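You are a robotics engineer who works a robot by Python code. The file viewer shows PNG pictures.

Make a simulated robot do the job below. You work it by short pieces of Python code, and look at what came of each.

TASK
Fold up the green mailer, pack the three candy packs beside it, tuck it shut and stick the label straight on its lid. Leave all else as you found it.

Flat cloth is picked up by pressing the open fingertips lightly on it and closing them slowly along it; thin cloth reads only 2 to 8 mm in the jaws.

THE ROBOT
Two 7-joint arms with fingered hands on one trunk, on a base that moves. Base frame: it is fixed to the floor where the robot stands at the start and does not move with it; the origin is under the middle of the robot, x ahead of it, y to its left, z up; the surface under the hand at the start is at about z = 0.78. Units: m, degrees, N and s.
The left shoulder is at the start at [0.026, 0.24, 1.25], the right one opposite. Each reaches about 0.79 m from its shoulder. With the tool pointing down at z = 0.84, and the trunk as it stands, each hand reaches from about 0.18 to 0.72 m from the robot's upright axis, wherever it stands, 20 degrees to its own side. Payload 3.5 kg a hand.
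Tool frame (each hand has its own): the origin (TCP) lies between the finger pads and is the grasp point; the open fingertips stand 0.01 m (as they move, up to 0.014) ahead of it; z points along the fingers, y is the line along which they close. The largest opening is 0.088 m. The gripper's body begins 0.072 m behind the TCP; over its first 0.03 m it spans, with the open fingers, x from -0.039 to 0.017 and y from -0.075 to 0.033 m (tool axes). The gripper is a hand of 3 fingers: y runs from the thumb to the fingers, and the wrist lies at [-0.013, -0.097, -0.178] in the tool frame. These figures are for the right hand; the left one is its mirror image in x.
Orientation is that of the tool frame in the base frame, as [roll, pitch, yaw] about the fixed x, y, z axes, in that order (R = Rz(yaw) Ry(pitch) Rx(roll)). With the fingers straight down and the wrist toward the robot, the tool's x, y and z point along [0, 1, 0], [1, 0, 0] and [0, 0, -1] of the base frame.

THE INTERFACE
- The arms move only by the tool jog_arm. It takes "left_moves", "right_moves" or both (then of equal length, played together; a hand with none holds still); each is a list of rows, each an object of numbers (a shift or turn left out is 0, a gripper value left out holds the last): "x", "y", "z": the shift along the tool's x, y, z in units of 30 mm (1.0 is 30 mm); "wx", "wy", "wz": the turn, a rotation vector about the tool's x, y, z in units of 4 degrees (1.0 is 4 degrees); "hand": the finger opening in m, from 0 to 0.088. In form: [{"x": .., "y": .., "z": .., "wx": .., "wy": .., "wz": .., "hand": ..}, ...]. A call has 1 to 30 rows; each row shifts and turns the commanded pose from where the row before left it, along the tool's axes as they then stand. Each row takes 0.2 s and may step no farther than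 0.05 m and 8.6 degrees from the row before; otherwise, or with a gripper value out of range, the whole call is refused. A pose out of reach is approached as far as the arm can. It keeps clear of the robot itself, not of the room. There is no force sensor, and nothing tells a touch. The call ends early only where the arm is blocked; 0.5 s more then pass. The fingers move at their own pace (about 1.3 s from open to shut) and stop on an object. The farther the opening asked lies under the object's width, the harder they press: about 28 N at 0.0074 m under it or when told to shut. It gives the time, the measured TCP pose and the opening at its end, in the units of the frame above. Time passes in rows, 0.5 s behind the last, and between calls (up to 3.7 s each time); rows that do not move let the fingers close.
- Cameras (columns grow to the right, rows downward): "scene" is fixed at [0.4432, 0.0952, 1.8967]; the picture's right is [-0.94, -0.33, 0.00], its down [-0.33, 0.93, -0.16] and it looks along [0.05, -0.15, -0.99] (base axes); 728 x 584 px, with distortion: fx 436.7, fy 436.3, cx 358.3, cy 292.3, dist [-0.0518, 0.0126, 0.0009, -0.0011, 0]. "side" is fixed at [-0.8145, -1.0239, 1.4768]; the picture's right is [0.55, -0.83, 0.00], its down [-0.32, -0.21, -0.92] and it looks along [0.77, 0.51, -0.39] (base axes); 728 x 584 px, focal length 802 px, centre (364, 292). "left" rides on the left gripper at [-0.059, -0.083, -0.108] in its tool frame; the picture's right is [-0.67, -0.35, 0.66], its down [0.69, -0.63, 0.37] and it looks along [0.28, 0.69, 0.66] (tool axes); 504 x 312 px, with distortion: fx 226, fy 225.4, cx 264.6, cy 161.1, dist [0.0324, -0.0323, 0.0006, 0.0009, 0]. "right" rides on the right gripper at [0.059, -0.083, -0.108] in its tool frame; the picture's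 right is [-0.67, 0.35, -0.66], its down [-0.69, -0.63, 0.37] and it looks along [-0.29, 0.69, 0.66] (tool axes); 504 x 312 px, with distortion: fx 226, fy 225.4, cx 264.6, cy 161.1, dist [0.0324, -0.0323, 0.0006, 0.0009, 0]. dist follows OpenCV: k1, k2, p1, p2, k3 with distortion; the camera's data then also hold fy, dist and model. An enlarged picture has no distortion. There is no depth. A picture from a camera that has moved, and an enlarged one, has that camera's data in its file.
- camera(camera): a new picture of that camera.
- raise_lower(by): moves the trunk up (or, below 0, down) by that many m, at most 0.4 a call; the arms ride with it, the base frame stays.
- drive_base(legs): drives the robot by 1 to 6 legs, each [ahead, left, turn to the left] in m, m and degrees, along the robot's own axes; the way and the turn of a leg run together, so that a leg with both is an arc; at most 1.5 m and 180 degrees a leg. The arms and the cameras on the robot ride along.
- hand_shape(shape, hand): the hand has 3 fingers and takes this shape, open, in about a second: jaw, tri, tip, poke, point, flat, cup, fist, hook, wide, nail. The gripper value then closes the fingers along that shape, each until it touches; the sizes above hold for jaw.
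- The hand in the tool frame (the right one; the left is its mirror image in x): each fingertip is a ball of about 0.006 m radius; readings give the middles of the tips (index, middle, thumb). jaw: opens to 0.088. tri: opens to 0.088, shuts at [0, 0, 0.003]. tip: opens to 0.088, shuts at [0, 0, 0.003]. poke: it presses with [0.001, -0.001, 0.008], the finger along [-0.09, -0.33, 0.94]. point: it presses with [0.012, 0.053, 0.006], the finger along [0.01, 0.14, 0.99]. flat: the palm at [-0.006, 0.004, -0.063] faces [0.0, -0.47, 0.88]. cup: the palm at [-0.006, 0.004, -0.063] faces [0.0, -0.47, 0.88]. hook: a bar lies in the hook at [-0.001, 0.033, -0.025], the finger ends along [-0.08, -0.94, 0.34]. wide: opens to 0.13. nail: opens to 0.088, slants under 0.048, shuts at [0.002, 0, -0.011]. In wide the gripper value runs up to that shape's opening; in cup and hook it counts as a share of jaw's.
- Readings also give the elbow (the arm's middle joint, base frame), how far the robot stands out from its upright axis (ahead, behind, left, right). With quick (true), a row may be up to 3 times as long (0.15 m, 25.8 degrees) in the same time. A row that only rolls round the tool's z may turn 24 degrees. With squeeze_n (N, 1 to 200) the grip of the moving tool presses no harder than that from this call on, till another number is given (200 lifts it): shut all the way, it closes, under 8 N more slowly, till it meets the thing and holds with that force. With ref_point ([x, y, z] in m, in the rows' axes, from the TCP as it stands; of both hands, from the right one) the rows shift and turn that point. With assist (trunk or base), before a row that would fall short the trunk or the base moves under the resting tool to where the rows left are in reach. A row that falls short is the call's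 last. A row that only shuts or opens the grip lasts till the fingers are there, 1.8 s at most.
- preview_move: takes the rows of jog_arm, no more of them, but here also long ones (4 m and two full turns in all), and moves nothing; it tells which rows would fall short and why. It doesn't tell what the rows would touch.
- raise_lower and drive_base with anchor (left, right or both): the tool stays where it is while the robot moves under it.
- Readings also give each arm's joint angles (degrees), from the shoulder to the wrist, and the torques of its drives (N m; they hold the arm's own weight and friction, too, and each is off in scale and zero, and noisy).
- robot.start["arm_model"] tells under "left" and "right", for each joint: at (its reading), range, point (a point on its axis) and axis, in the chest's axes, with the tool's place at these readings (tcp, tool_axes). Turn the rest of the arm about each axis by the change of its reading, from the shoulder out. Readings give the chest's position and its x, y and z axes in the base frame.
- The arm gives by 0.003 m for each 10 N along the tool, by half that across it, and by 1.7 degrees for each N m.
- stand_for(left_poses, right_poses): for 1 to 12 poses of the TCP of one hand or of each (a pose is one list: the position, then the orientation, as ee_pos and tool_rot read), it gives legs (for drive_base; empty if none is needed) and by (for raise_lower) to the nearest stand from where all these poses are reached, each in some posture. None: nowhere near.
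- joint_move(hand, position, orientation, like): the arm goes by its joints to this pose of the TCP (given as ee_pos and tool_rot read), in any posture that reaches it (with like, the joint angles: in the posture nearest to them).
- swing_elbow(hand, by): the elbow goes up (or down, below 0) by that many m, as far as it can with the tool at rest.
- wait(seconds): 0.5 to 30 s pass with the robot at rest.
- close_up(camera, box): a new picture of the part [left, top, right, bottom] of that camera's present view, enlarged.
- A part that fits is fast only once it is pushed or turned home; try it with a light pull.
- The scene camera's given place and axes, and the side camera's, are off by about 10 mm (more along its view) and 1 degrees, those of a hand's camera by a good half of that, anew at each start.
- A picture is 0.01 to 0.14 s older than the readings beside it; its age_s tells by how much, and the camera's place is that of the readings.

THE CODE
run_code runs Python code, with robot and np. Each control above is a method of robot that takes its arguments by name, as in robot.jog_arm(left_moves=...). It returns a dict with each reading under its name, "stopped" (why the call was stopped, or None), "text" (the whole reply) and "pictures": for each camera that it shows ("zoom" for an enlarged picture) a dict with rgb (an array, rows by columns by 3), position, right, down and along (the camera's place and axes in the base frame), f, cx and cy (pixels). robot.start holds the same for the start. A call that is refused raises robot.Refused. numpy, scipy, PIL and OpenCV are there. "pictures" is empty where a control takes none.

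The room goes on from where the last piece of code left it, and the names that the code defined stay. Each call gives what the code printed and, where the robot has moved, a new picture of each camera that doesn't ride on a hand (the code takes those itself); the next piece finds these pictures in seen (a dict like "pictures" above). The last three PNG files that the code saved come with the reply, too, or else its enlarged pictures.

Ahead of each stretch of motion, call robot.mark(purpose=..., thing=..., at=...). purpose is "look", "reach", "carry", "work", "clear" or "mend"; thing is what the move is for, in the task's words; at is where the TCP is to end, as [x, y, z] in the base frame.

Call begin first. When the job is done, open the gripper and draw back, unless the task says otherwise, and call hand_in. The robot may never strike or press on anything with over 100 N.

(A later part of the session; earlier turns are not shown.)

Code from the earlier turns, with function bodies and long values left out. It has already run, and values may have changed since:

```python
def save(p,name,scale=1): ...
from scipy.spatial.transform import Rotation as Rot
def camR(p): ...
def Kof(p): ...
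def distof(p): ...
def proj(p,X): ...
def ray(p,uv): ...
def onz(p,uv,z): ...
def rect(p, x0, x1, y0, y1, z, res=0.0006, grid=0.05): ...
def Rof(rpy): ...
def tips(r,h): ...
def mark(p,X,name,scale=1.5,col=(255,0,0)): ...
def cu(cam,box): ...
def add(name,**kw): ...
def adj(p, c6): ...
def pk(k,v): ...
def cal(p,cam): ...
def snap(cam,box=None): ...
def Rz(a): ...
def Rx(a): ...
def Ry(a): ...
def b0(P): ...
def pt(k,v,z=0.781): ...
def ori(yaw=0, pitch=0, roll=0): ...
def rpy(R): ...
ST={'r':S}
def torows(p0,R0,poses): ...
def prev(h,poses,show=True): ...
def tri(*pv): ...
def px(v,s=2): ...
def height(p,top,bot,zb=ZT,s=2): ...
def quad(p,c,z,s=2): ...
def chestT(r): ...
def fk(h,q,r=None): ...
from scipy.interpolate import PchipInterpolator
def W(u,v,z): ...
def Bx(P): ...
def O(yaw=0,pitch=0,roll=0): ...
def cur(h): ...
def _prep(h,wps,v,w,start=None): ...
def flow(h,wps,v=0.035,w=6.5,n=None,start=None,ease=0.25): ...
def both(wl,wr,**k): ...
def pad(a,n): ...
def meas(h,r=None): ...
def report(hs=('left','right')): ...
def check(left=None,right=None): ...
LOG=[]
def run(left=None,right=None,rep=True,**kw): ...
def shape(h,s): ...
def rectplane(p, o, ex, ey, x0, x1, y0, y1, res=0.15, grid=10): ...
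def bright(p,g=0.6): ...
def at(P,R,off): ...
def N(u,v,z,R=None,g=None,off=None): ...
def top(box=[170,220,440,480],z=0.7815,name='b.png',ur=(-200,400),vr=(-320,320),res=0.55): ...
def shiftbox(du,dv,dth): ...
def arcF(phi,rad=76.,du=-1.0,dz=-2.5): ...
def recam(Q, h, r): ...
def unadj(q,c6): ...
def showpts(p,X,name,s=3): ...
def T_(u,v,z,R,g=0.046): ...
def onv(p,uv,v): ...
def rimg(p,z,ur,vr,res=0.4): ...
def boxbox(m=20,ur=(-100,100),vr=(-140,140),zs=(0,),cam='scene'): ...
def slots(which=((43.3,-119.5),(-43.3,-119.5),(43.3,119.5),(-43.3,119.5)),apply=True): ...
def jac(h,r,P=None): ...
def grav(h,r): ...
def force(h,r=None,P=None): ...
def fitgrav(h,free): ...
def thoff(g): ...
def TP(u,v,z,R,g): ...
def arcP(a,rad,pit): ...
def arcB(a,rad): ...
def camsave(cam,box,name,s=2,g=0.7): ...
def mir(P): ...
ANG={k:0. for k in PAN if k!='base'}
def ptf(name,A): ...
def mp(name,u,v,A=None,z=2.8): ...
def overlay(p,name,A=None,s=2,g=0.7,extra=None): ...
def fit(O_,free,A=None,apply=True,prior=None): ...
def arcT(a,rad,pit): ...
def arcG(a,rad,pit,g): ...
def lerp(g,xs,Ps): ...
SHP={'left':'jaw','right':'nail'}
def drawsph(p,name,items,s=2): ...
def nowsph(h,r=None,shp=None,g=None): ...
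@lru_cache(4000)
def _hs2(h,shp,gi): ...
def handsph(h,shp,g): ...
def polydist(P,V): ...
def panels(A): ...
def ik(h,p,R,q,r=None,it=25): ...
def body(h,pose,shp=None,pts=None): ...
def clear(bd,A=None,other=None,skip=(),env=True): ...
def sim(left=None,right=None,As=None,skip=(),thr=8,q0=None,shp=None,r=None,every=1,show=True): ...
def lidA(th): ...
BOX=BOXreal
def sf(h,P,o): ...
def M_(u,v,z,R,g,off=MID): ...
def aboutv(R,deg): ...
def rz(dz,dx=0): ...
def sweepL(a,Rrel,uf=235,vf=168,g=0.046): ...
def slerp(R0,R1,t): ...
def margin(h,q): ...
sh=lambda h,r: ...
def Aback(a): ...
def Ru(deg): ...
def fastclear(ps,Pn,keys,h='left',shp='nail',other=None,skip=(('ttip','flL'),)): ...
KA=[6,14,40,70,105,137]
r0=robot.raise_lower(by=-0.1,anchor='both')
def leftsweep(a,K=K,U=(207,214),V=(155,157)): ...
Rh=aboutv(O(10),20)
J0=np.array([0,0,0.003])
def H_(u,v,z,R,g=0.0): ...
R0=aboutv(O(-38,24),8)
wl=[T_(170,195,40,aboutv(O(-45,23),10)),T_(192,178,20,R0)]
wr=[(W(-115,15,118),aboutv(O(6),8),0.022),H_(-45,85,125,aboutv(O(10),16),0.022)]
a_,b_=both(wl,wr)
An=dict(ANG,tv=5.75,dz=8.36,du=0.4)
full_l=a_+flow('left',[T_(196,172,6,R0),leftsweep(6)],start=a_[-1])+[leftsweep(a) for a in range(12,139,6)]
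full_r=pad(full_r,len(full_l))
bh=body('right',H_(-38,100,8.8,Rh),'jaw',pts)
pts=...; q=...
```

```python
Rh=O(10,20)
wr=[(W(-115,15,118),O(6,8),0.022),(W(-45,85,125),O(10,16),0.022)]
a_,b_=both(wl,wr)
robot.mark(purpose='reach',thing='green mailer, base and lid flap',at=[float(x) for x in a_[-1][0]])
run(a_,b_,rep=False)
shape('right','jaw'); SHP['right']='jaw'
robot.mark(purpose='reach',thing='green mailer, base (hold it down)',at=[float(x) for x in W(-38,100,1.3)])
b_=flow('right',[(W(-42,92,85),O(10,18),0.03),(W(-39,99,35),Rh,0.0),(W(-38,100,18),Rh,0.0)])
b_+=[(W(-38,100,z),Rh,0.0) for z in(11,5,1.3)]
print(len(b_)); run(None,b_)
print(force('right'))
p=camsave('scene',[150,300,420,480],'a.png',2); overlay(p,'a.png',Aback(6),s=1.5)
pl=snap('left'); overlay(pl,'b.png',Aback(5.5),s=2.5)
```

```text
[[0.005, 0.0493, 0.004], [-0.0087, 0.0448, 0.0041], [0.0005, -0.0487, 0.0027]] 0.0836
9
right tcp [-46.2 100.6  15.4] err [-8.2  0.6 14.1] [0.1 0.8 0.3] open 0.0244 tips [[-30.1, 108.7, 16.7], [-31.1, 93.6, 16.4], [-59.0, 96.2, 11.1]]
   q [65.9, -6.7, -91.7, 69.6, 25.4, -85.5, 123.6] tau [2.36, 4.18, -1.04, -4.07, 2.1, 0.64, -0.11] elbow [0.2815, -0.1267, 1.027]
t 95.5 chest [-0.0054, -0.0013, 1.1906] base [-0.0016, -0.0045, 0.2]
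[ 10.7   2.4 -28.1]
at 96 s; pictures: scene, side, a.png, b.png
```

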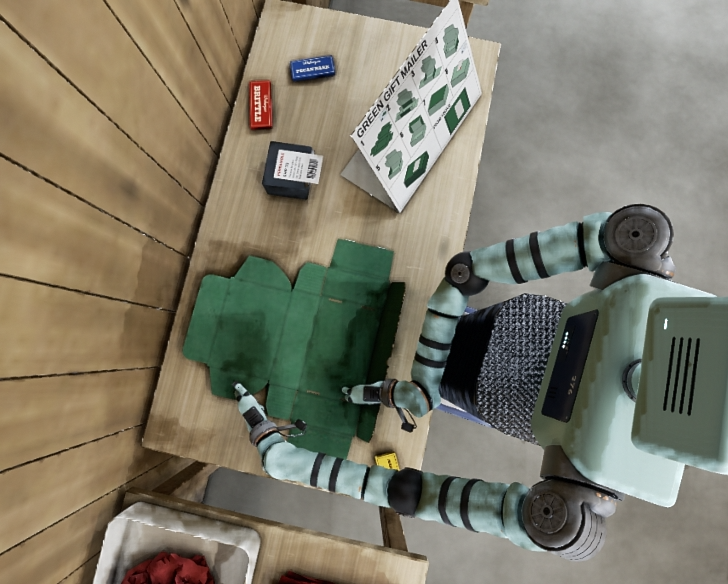

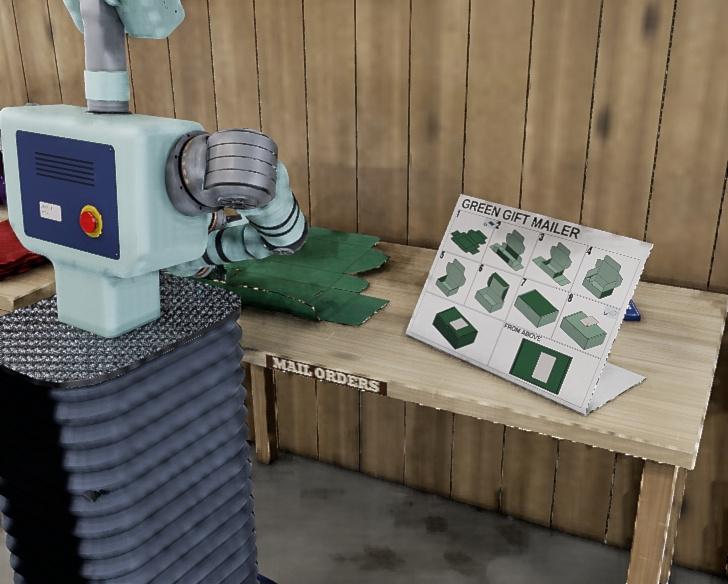

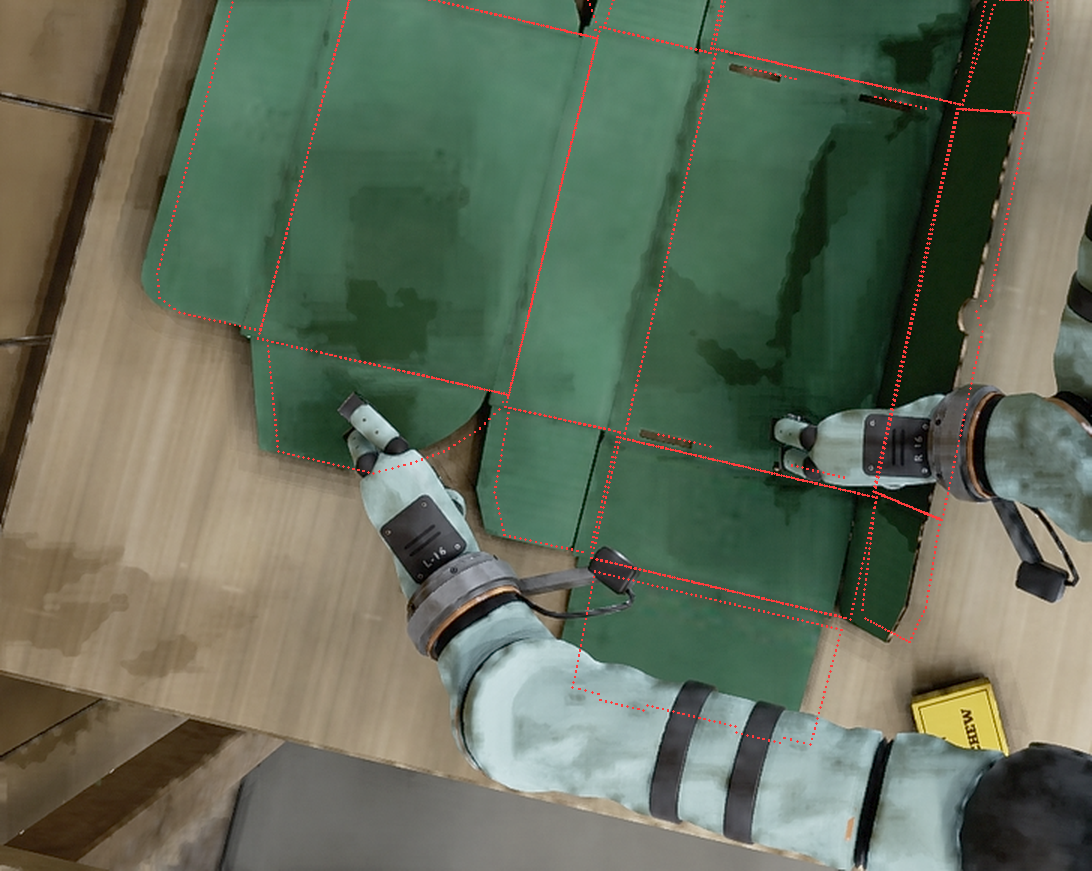

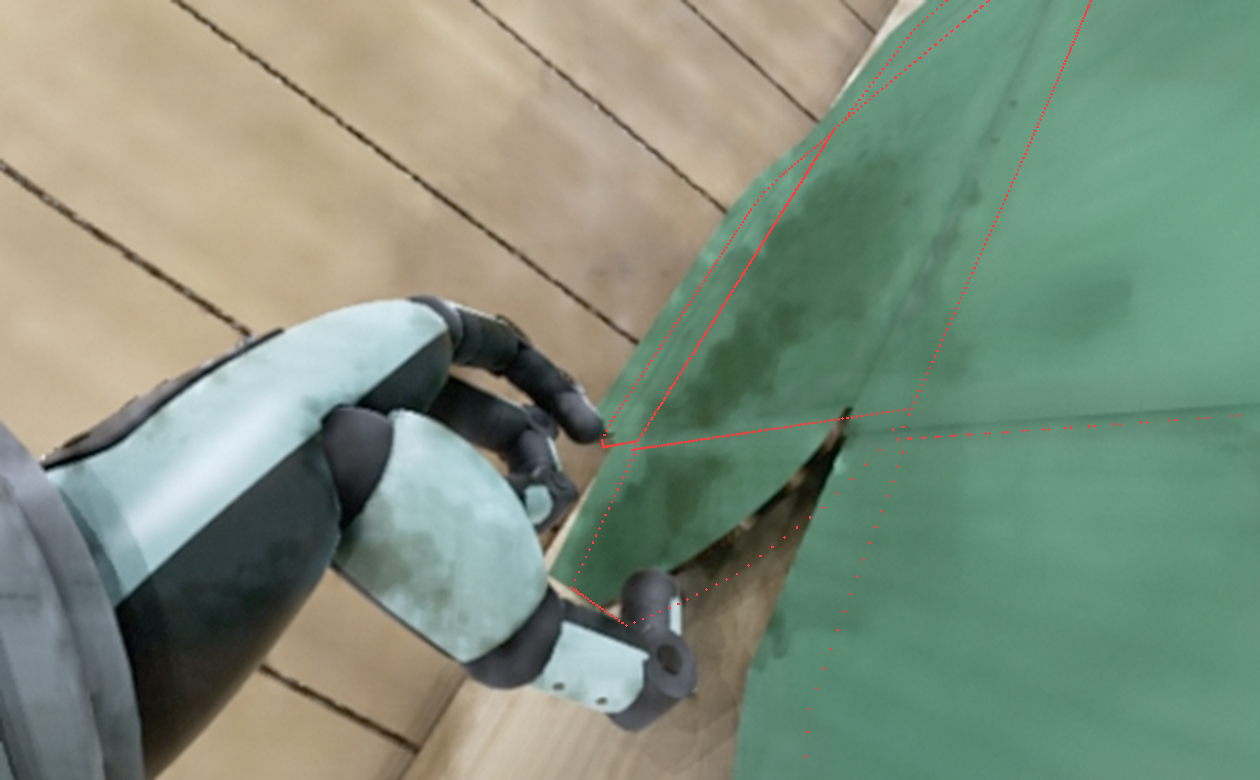

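```python
print(slots(which=((43.3,-119.5),(-43.3,-119.5),(43.3,119.5)),apply=False))
Zt=camsave('scene',[240,230,420,410],'a.png',1.5)
Zr=snap('right'); save(bright(Zr,0.7),'b.png',2.5)
report()
```

```text
(43.3, -119.5) [  54.9 -116.9] 32.8 4.4 True
(-43.3, -119.5) [ -32.5 -116.3] 33.6 4.0 True
(43.3, 119.5) [ 56.5 122.1] 32.8 4.0 True
shift [12.2  2.9] -0.47
(array([12.19185671,  2.91461203]), np.float64(-0.46706475668807607))
left tcp [211.3 154.7  28.9] err [-5.  -3.9  3.5] [-0.   0.  -0.2] open 0.0459 tips [[225.5, 140.4, 52.7], [196.9, 172.3, 62.2], [187.6, 173.9, 24.3]]
   q [40.9, 22.6, 2.7, 43.7, 95.6, -44.3, -68.0] tau [13.49, 5.89, 1.31, 4.88, 0.3, 0.19, 0.06] elbow [0.2521, 0.3275, 0.9825]
right tcp [-46.2 100.6  15.4] err [-8.2  0.6 14.1] [0.1 0.8 0.3] open 0.0244 tips [[-30.1, 108.7, 16.7], [-31.1, 93.6, 16.4], [-59.0, 96.2, 11.1]]
   q [65.9, -6.7, -91.7, 69.6, 25.4, -85.5, 123.6] tau [2.36, 4.18, -1.04, -4.07, 2.1, 0.64, -0.11] elbow [0.2815, -0.1267, 1.027]
t 95.5 chest [-0.0054, -0.0013, 1.1906] base [-0.0016, -0.0045, 0.2]
at 96 s; pictures: a.png, b.png
```

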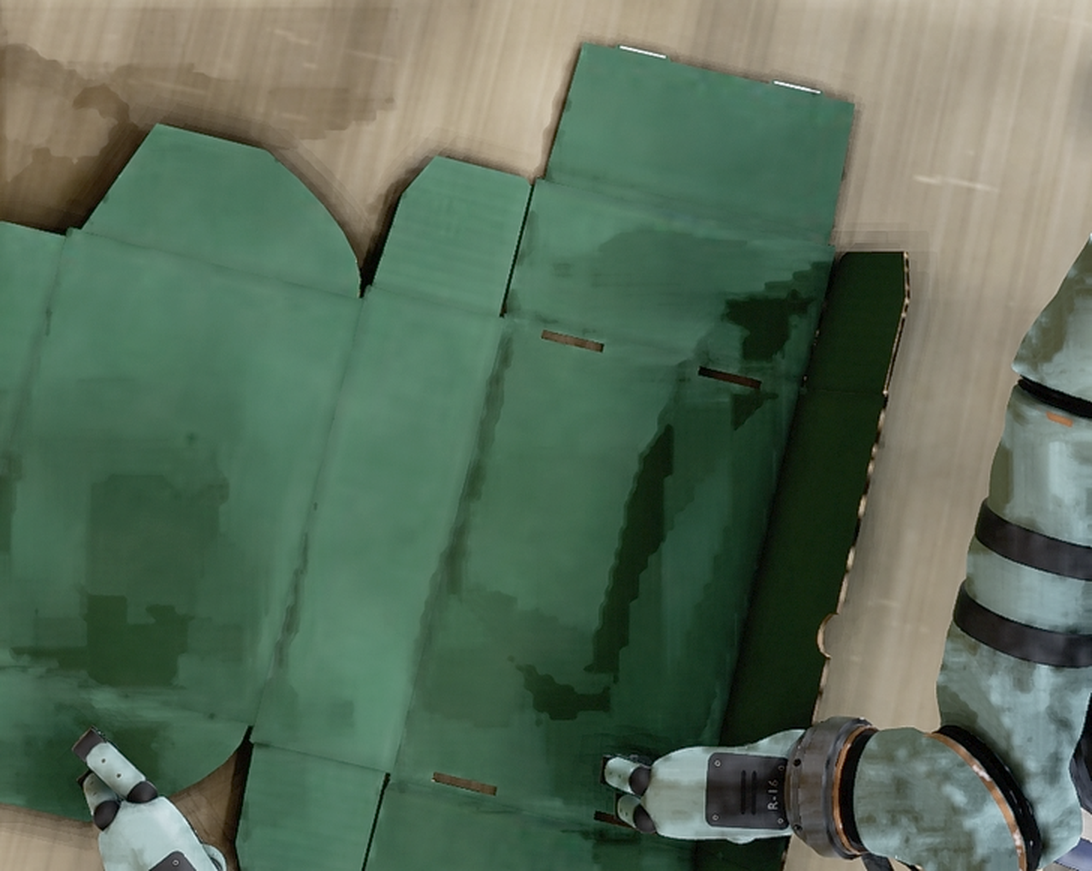

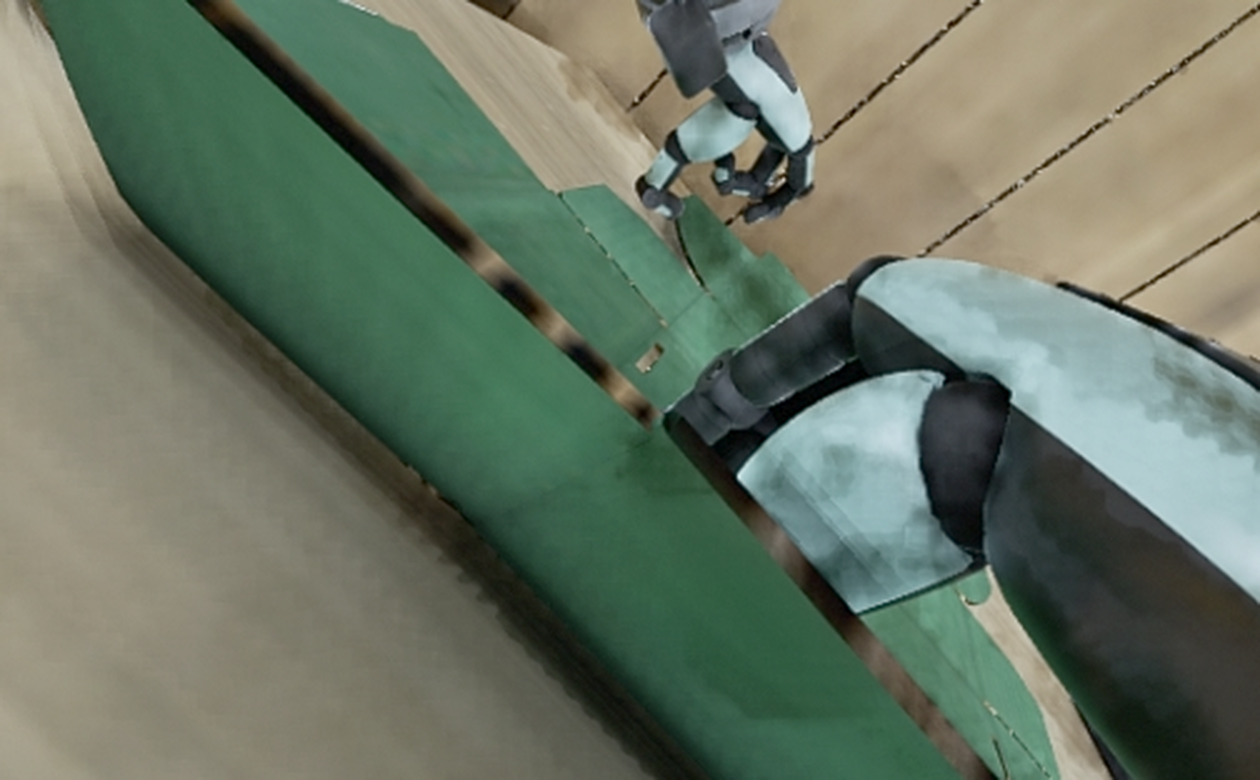

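```python
shiftbox(12.2,2.9,-0.47); Rh=O(10,20)
robot.mark(purpose='mend',thing='green mailer, base (hold it down)',at=[float(x) for x in W(-62,100,1.5)])
P=[(W(-50,97,9),Rh,0.026),(W(-47,98,20),Rh,0.026),(W(-41,99,36),Rh,0.026),(W(-41,99,36),Rh,0.0)]
P+=[(W(-39,100,24),Rh,0.0),(W(-38,100,13),Rh,0.0),(W(-38,100,5),Rh,0.0),(W(-44,100,4.5),Rh,0.0),(W(-54,100,4.5),Rh,0.0),(W(-63,100,4.5),Rh,0.0),(W(-62,100,1),Rh,0.0)]
run(None,P); print(force('right')); report(('left',))
print(slots(which=((43.3,-119.5),(-43.3,-119.5),(43.3,119.5)),apply=True))
print(Bx(meas('right')[0]))
```

```text
right tcp [-61.2  99.1  11.1] err [ 0.8 -0.9 10.1] [ 0.5 -0.9  0.3] open 0.0 tips [[-62.8, 104.6, 8.2], [-56.1, 89.8, 9.6], [-58.7, 97.8, 12.7]]
   q [64.8, -7.6, -93.0, 69.1, 23.3, -87.0, 125.9] tau [0.1, -2.85, -1.76, 0.93, 3.83, 1.95, -0.21] elbow [0.2789, -0.1257, 1.0252]
t 99.9 chest [-0.0003, 0.0005, 1.1907] base [-0.0015, -0.0044, 0.2]
[ -6.6   0.6 -23.5]
left tcp [199.8 153.3  26.6] err [-3.  -4.1  1.2] [-0.1  0.3 -0.1] open 0.0459 tips [[214.3, 139.1, 50.3], [185.4, 170.7, 59.9], [175.9, 172.2, 22.2]]
   q [40.6, 22.7, 2.6, 44.2, 95.6, -44.3, -67.8] tau [14.25, 5.04, 1.75, 4.53, 0.46, 0.14, -0.01] elbow [0.2512, 0.3285, 0.9819]
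t 99.9 chest [-0.0003, 0.0005, 1.1907] base [-0.0015, -0.0044, 0.2]
(43.3, -119.5) [  33.1 -117.5] 33.2 4.4 True
(-43.3, -119.5) [ -54.3 -119.3] 34.0 4.8 True
(43.3, 119.5) [ 28.9 121.5] 30.4 4.0 True
shift [-12.5   1.2] 0.94
(array([-12.51904585,   1.18717454]), np.float64(0.9412177357661898))
[-47.0552693  98.7391043  11.1      ]
at 100 s; pictures: scene, side, 212_zoom.png
```

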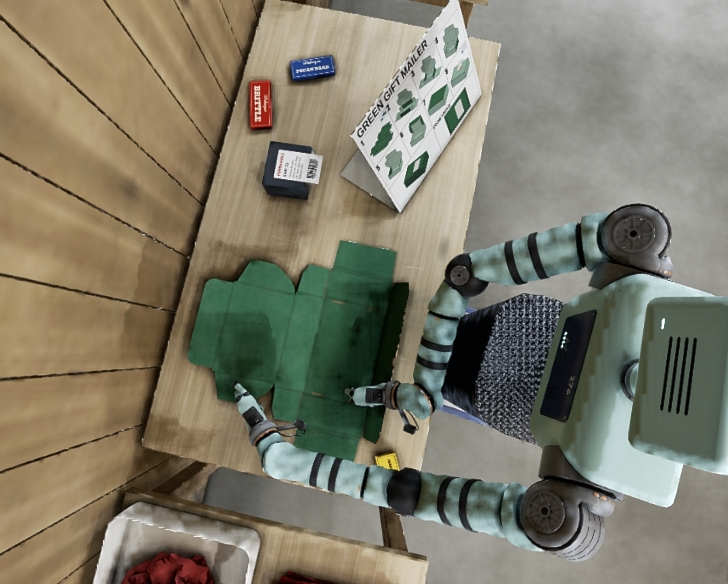

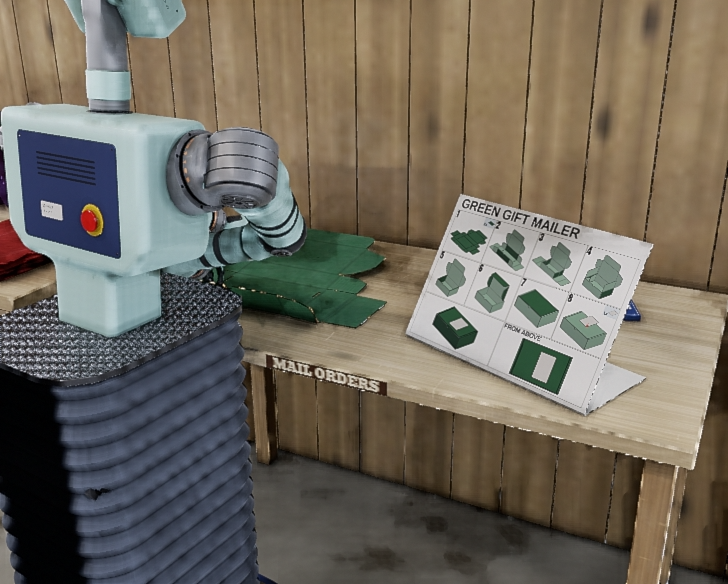

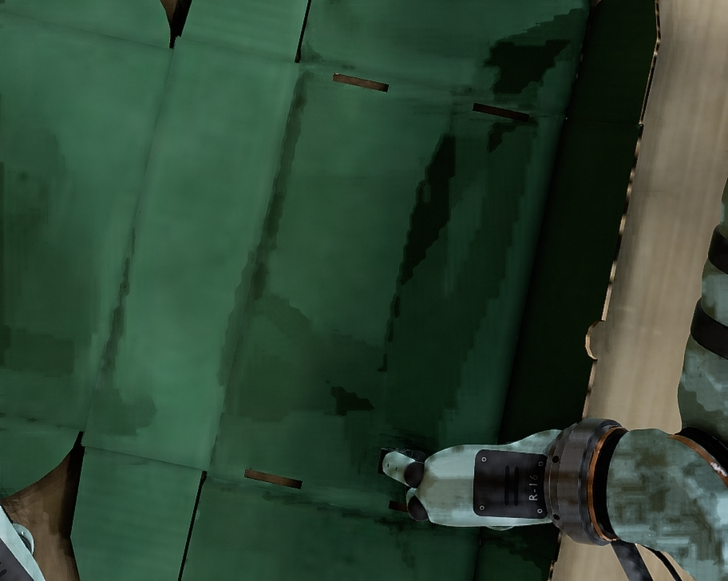

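```python
slots(which=((43.3,-119.5),(-43.3,-119.5),(43.3,119.5)),apply=True)
def off(P,e):
    d=Rz(BOX['th'])@np.array(e)/1000
    return [(p[0]-d,)+tuple(p[1:]) for p in P]
R0=aboutv(O(-38,24),8); eL=(-3,-4,1.2)
print(np.round(Bx(tips(ST['r'],'left')),1))
P=[T_(188,173,13,R0),T_(190,172,6.3,R0),T_(195,167,5.6,R0),T_(200,162,5.8,R0),T_(204,158,7,R0),leftsweep(8),leftsweep(12),leftsweep(18),leftsweep(24)]
P=off(P,eL); print(check(P))
robot.mark(purpose='work',thing='green mailer, fold the back wall up',at=[float(x) for x in P[-1][0]])
run(P,None); print(force('left'),force('right')); report(('right',))
pl=snap('left'); overlay(pl,'a.png',Aback(24),s=2.5)
p2=snap('side',[200,150,480,350]); overlay(p2,'b.png',Aback(24),s=1.5)
```

```text
(43.3, -119.5) [  43.7 -119.5] 32.8 4.0 True
(-43.3, -119.5) [ -43.5 -119.8] 34.0 5.2 True
(43.3, 119.5) [ 42.1 119.6] 32.8 4.4 True
shift [-0.5 -0.2] 0.3
[[230.3 133.1  50.3]
 [202.1 165.3  59.9]
 [192.7 167.   22.2]]
True
left tcp [217.7 135.8  66.9] err [-1.8 -3.6  1.5] [-0.2 -0.1 -0.1] open 0.0464 tips [[225.1, 121.8, 93.8], [196.8, 155.3, 95.2], [196.0, 156.0, 54.4]]
   q [36.5, 18.8, 9.9, 52.6, 103.7, -45.4, -84.1] tau [14.85, 4.84, 1.5, 5.73, 0.62, 0.25, 0.03] elbow [0.231, 0.3179, 0.9641]
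t 102.1 chest [-0.0003, 0.0006, 1.1906] base [-0.0015, -0.0044, 0.2]
[ 2.2 -1.6  1.2] [ -5.3   1.1 -22.2]
right tcp [-46.2  99.1  11. ] err [ 0.6 -1.  10. ] [ 0.4 -0.8  0.3] open 0.0 tips [[-47.7, 104.5, 8.1], [-41.3, 89.6, 9.5], [-43.8, 97.6, 12.6]]
   q [64.9, -7.5, -92.9, 69.2, 23.3, -87.0, 125.9] tau [0.42, -2.78, -1.28, 0.71, 3.4, 1.76, -0.17] elbow [0.2789, -0.1257, 1.0252]
t 102.1 chest [-0.0003, 0.0006, 1.1906] base [-0.0015, -0.0044, 0.2]
at 102 s; pictures: scene, side, a.png, b.png
```

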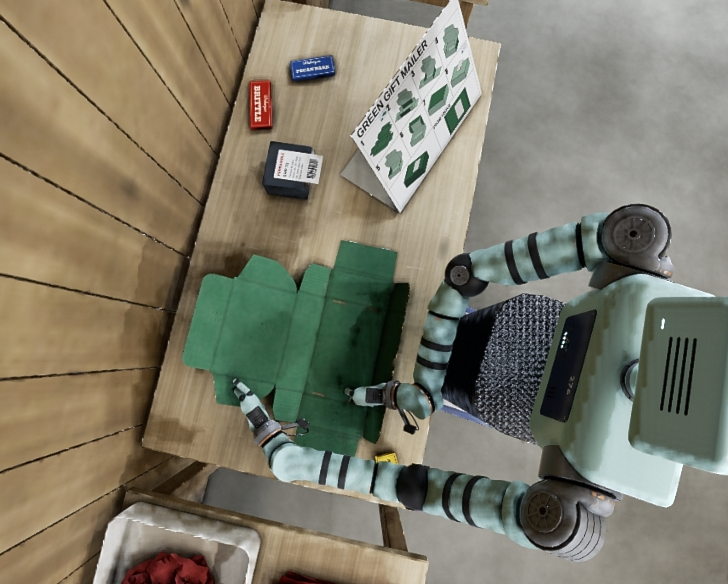

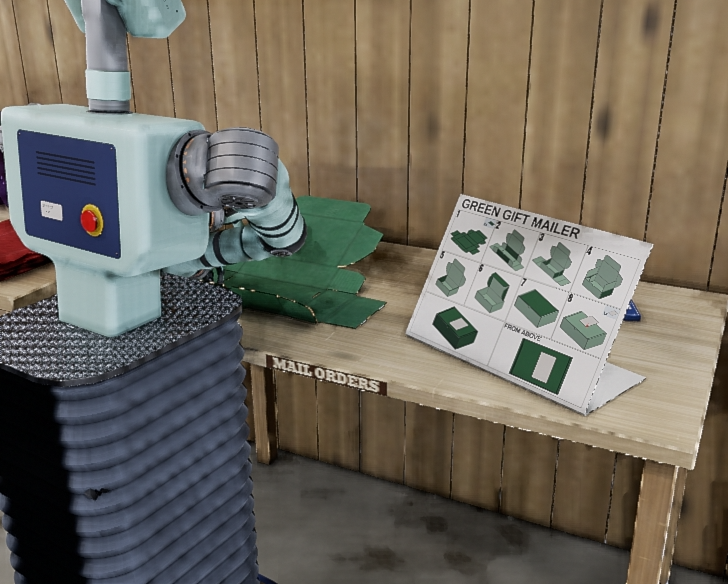

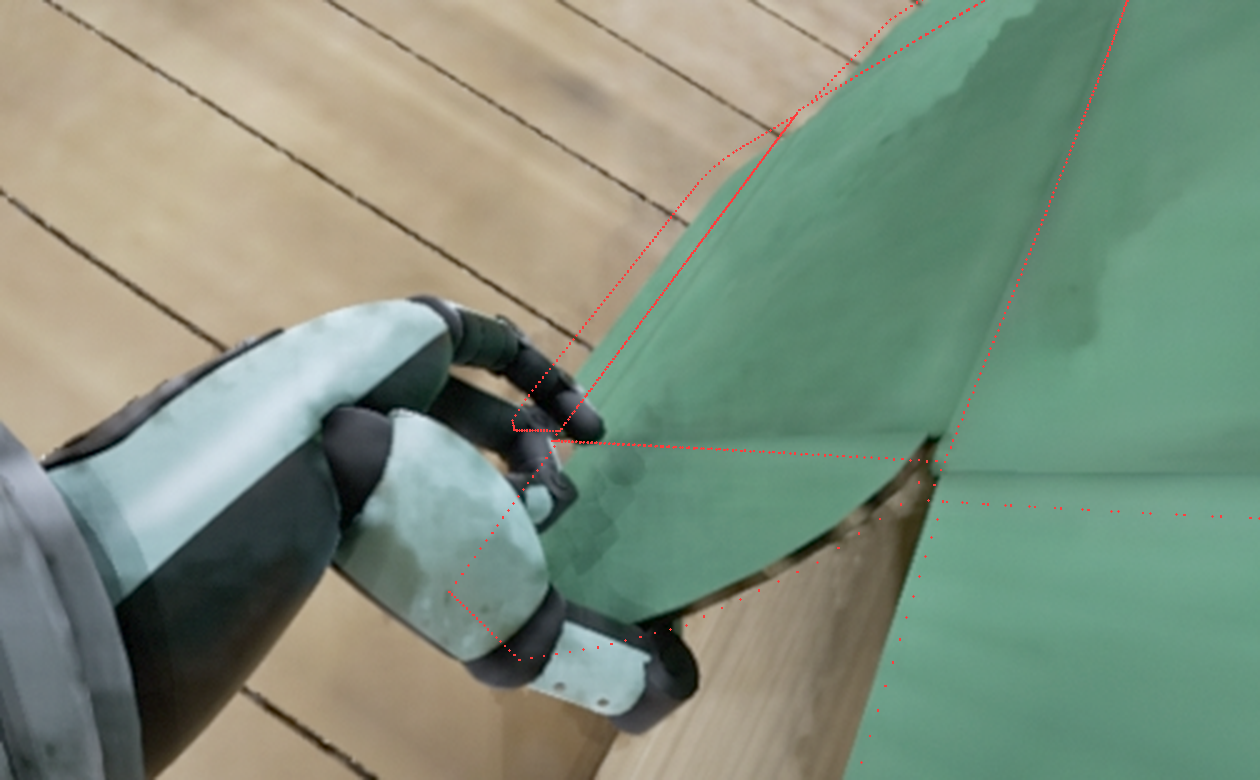

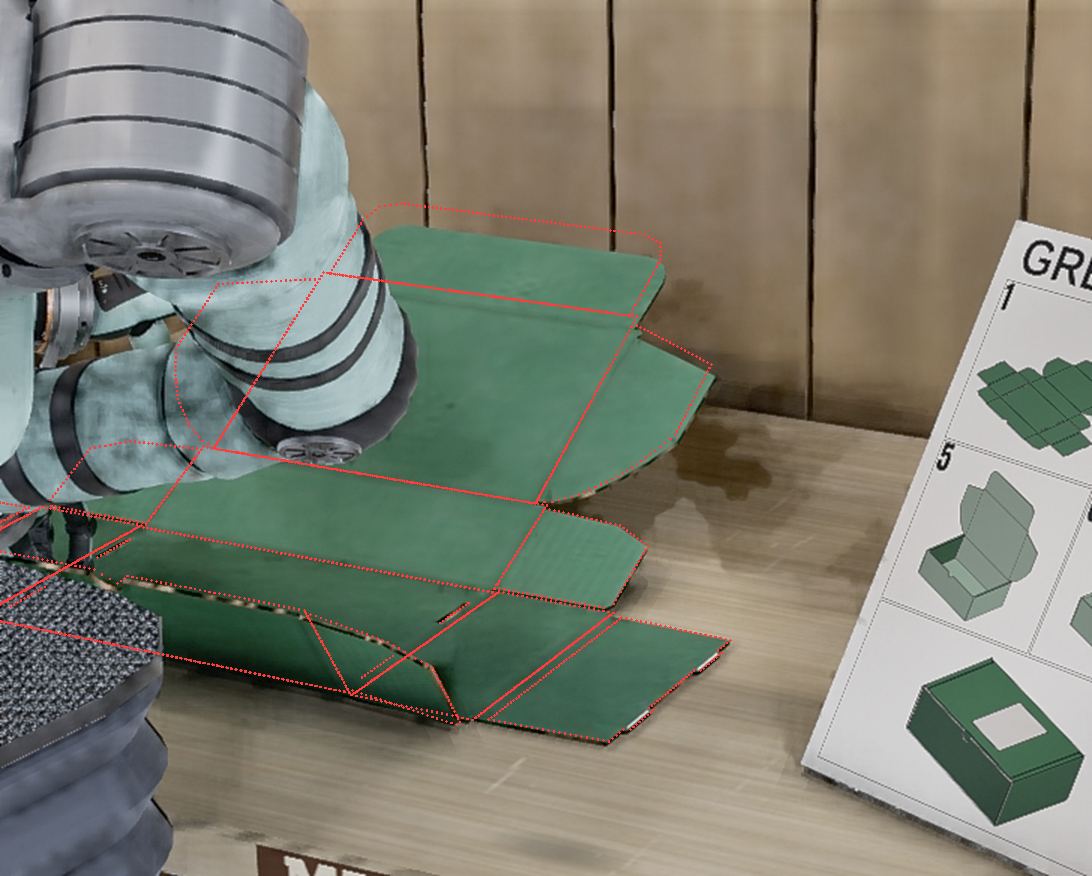

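```python
eL=(-2,-3.5,1.2)
P=off([leftsweep(a) for a in [27.5]+list(np.linspace(32,112,17))+[115]],eL)
print(max(np.degrees(Rot.from_matrix(a[1].T@b[1]).magnitude()) for a,b in zip([cur('left')]+P,P)),check(P))
robot.mark(purpose='work',thing='green mailer, fold the back wall up',at=[float(x) for x in P[-1][0]])
run(P,None); print(force('left'),force('right')); report(('right',))
pl=snap('left'); overlay(pl,'a.png',Aback(115),s=2.2)
p2=snap('side',[200,120,480,350]); overlay(p2,'b.png',Aback(115),s=1.5)
p3=snap('scene',[230,230,470,470]); overlay(p3,'c.png',Aback(115),s=1.5)
```

```text
6.690132964435593 True
left tcp [  5.4 136.6 115.5] err [-2.5 -2.7  0.9] [-0.3 -0.1 -0.4] open 0.037 tips [[-21.2, 133.7, 114.4], [-13.2, 169.5, 129.2], [21.1, 159.6, 118.9]]
   q [20.2, 24.2, 15.1, 77.1, 146.6, -128.1, -127.6] tau [8.44, 5.49, 1.49, 4.12, 0.34, 0.18, 0.1] elbow [0.1512, 0.362, 0.9341]
t 107.0 chest [-0.0003, 0.001, 1.1918] base [-0.0015, -0.0044, 0.2]
[-0.5 -1.1 -1.9] [ -5.1   0.6 -22. ]
right tcp [-46.5  99.2  11. ] err [ 0.3 -0.8 10. ] [ 0.4 -0.8  0.3] open 0.0 tips [[-48.0, 104.6, 8.1], [-41.6, 89.8, 9.5], [-44.0, 97.8, 12.6]]
   q [64.9, -7.5, -92.9, 69.1, 23.3, -86.9, 125.9] tau [0.59, -2.3, -1.23, 0.66, 3.39, 1.65, -0.17] elbow [0.2789, -0.1257, 1.0252]
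t 107.0 chest [-0.0003, 0.001, 1.1918] base [-0.0015, -0.0044, 0.2]
at 107 s; pictures: scene, side, a.png, b.png, c.png
```

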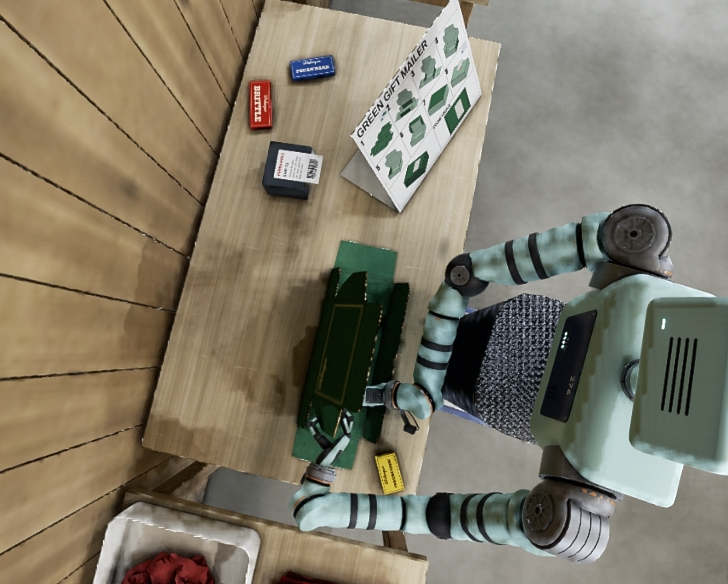

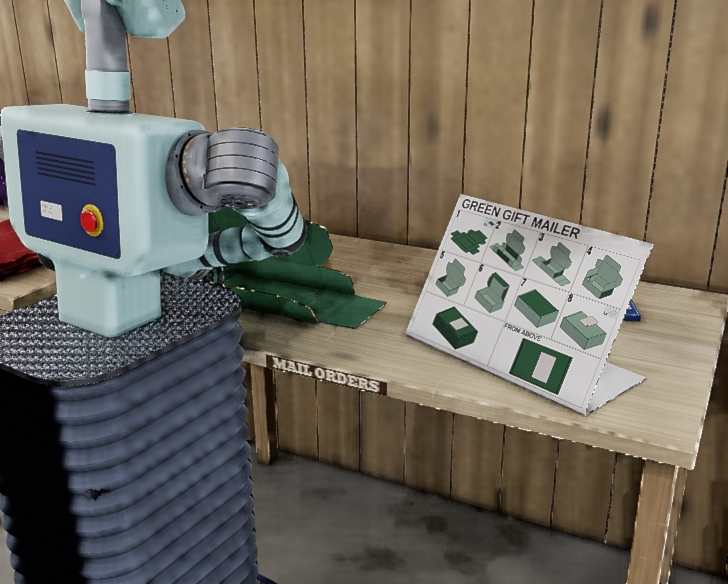

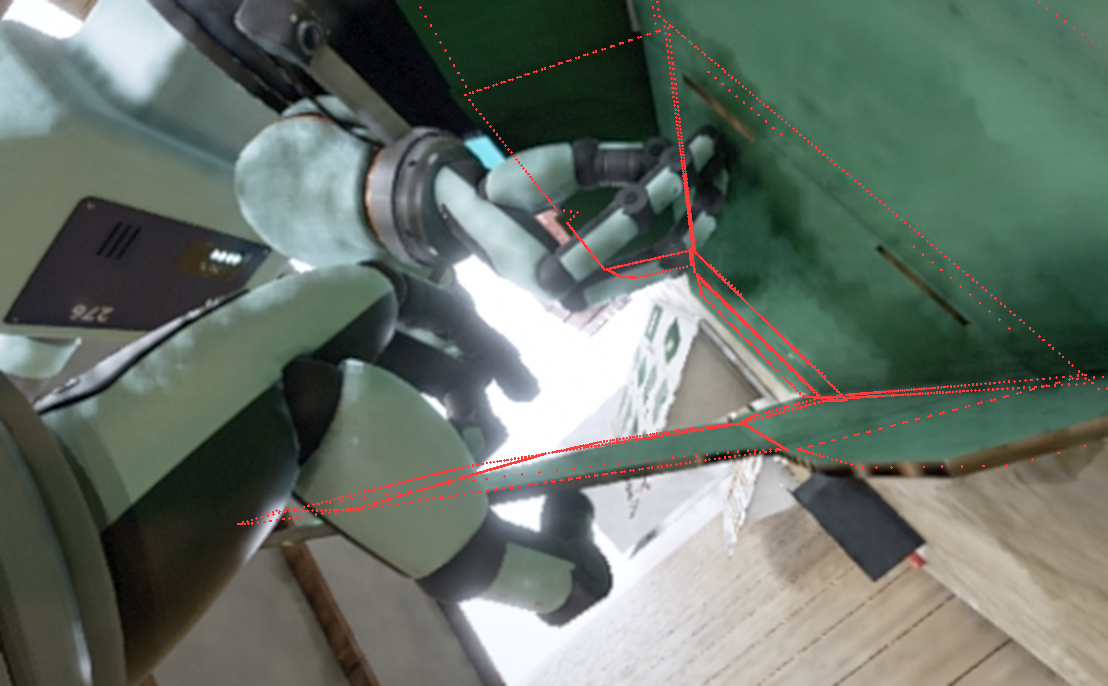

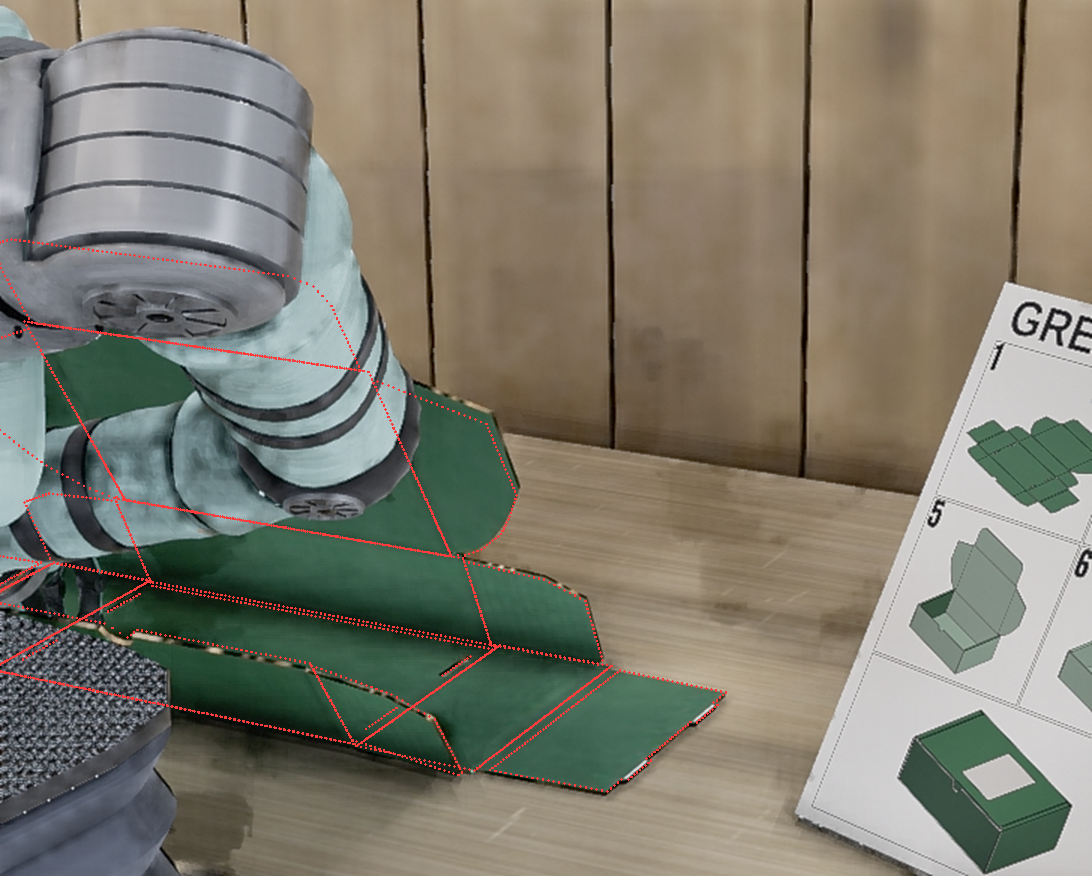

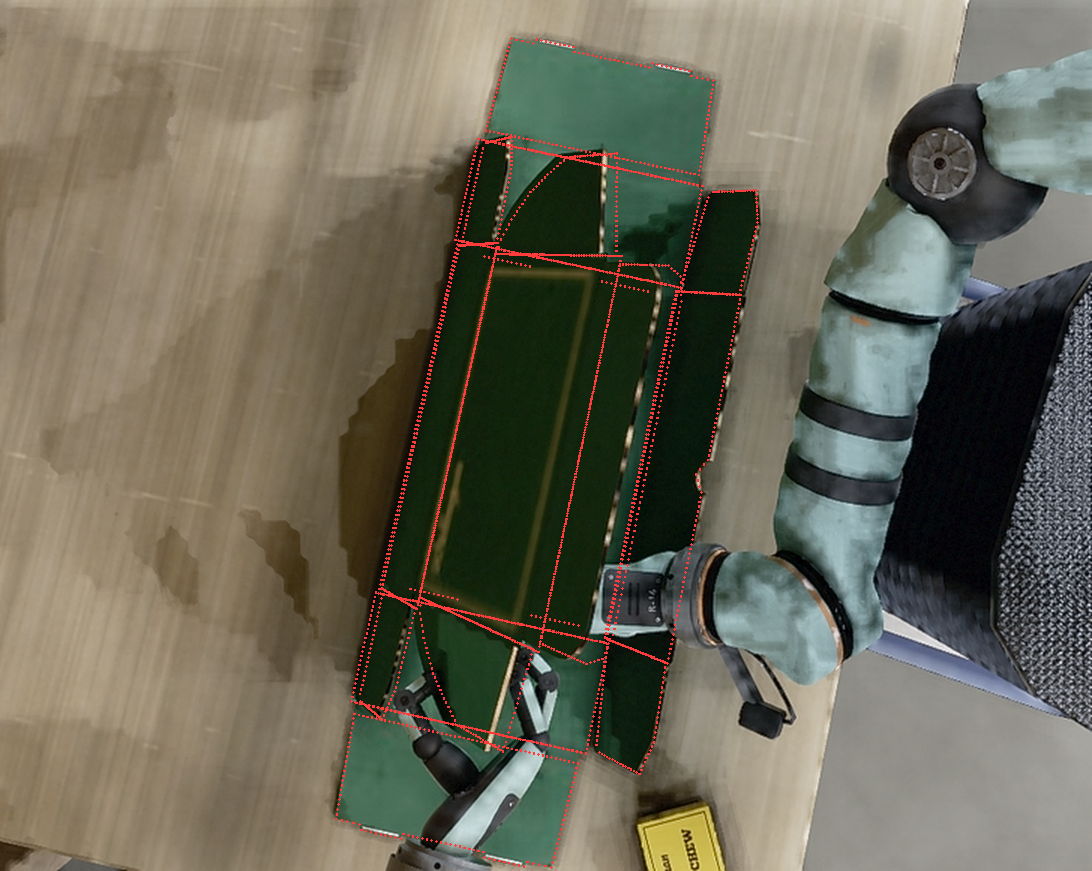

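```python
def Aback(a):
    s=np.clip((a-6)/20,0,1); return dict(ANG,back=a,lid=-1.4+4.6*s,flL=8*s)
pm=meas('right'); _,_,ptsR,_=fk('right',ST['r']['right_joint angles']); bh=body('right',(pm[0],pm[1],0.0),'jaw',ptsR)
q=np.array(ST['r']['left_joint angles'],float)
for a in[120,126,132,137,140]:
    ps=leftsweep(a); q,e,pts=ik('left',ps[0],ps[1],q,it=60)
    print(a,np.round(q).astype(int).tolist(),clear(body('left',ps,'nail',pts),Aback(a),bh,[('ttip','flL'),('thumb','flL')])[:4])
    print('    R',clear(bh,Aback(a),None,[(k,j) for k in('ttip','itip','mtip','thumb','index','middle') for j in('base','table','outL')])[:3])
```

```text
120 [19, 23, 16, 80, 143, -129, -130] [(6.2, 'middle', 'flL'), (22.3, 'index', 'other'), (30.1, 'itip', 'lid'), (53.2, 'ttip', 'ebL')]
    R [(8.7, 'thumb', 'front'), (25.2, 'thumb', 'efL'), (53.7, 'middle', 'lid')]
126 [16, 21, 17, 83, 139, -130, -134] [(5.3, 'middle', 'flL'), (14.5, 'index', 'other'), (30.9, 'itip', 'lid'), (51.8, 'index', 'efL')]
    R [(8.7, 'thumb', 'front'), (25.2, 'thumb', 'efL'), (39.7, 'middle', 'lid')]
132 [14, 19, 19, 87, 135, -130, -138] [(4.4, 'middle', 'flL'), (13.6, 'index', 'other'), (31.6, 'itip', 'lid'), (36.3, 'index', 'efL')]
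    R [(8.7, 'thumb', 'front'), (25.1, 'middle', 'lid'), (25.2, 'thumb', 'efL')]
137 [12, 16, 21, 89, 131, -131, -142] [(3.8, 'middle', 'flL'), (14.9, 'itip', 'other'), (24.0, 'index', 'efL'), (27.9, 'index', 'front')]
    R [(8.7, 'thumb', 'front'), (12.7, 'middle', 'lid'), (14.3, 'fore', 'tuck')]
140 [11, 16, 21, 89, 131, -131, -143] [(2.4, 'middle', 'flL'), (16.8, 'itip', 'other'), (17.4, 'index', 'efL'), (22.5, 'index', 'front')]
    R [(2.0, 'fore', 'tuck'), (5.2, 'middle', 'lid'), (8.7, 'thumb', 'front')]
at 107 s; pictures: none, as the robot has not moved
```

```python
eL=(-2.3,-2.7,0.9)
P=off([leftsweep(a) for a in [119,124,129,133,137,140]],eL); print(check(P))
robot.mark(purpose='work',thing='green mailer, crease the back wall',at=[float(x) for x in P[-1][0]])
run(P,None); print(force('left'),force('right'))
p3=snap('scene',[230,230,470,470]); overlay(p3,'c.png',Aback(139),s=1.5)
pl=snap('left'); overlay(pl,'a.png',Aback(139),s=2.2)
p2=snap('side',[200,170,440,350]); overlay(p2,'b.png',Aback(139),s=1.5)
```

```text
True
left tcp [-33.6 138.7  73.8] err [-2.2 -1.6  0.5] [-0.1  0.  -0.3] open 0.0346 tips [[-58.6, 137.1, 64.3], [-56.0, 169.5, 86.9], [-20.4, 159.4, 84.9]]
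   q [11.4, 16.3, 20.5, 89.6, 131.5, -130.7, -143.2] tau [5.82, 4.67, 0.56, 3.85, 0.29, 0.03, 0.09] elbow [0.1021, 0.3307, 0.9053]
t 108.6 chest [-0.0007, 0.0009, 1.1918] base [-0.0015, -0.0044, 0.2]
[-1.8 -0.6 -2.2] [ -4.3   1.1 -22.4]
at 109 s; pictures: scene, side, c.png, a.png, b.png
```

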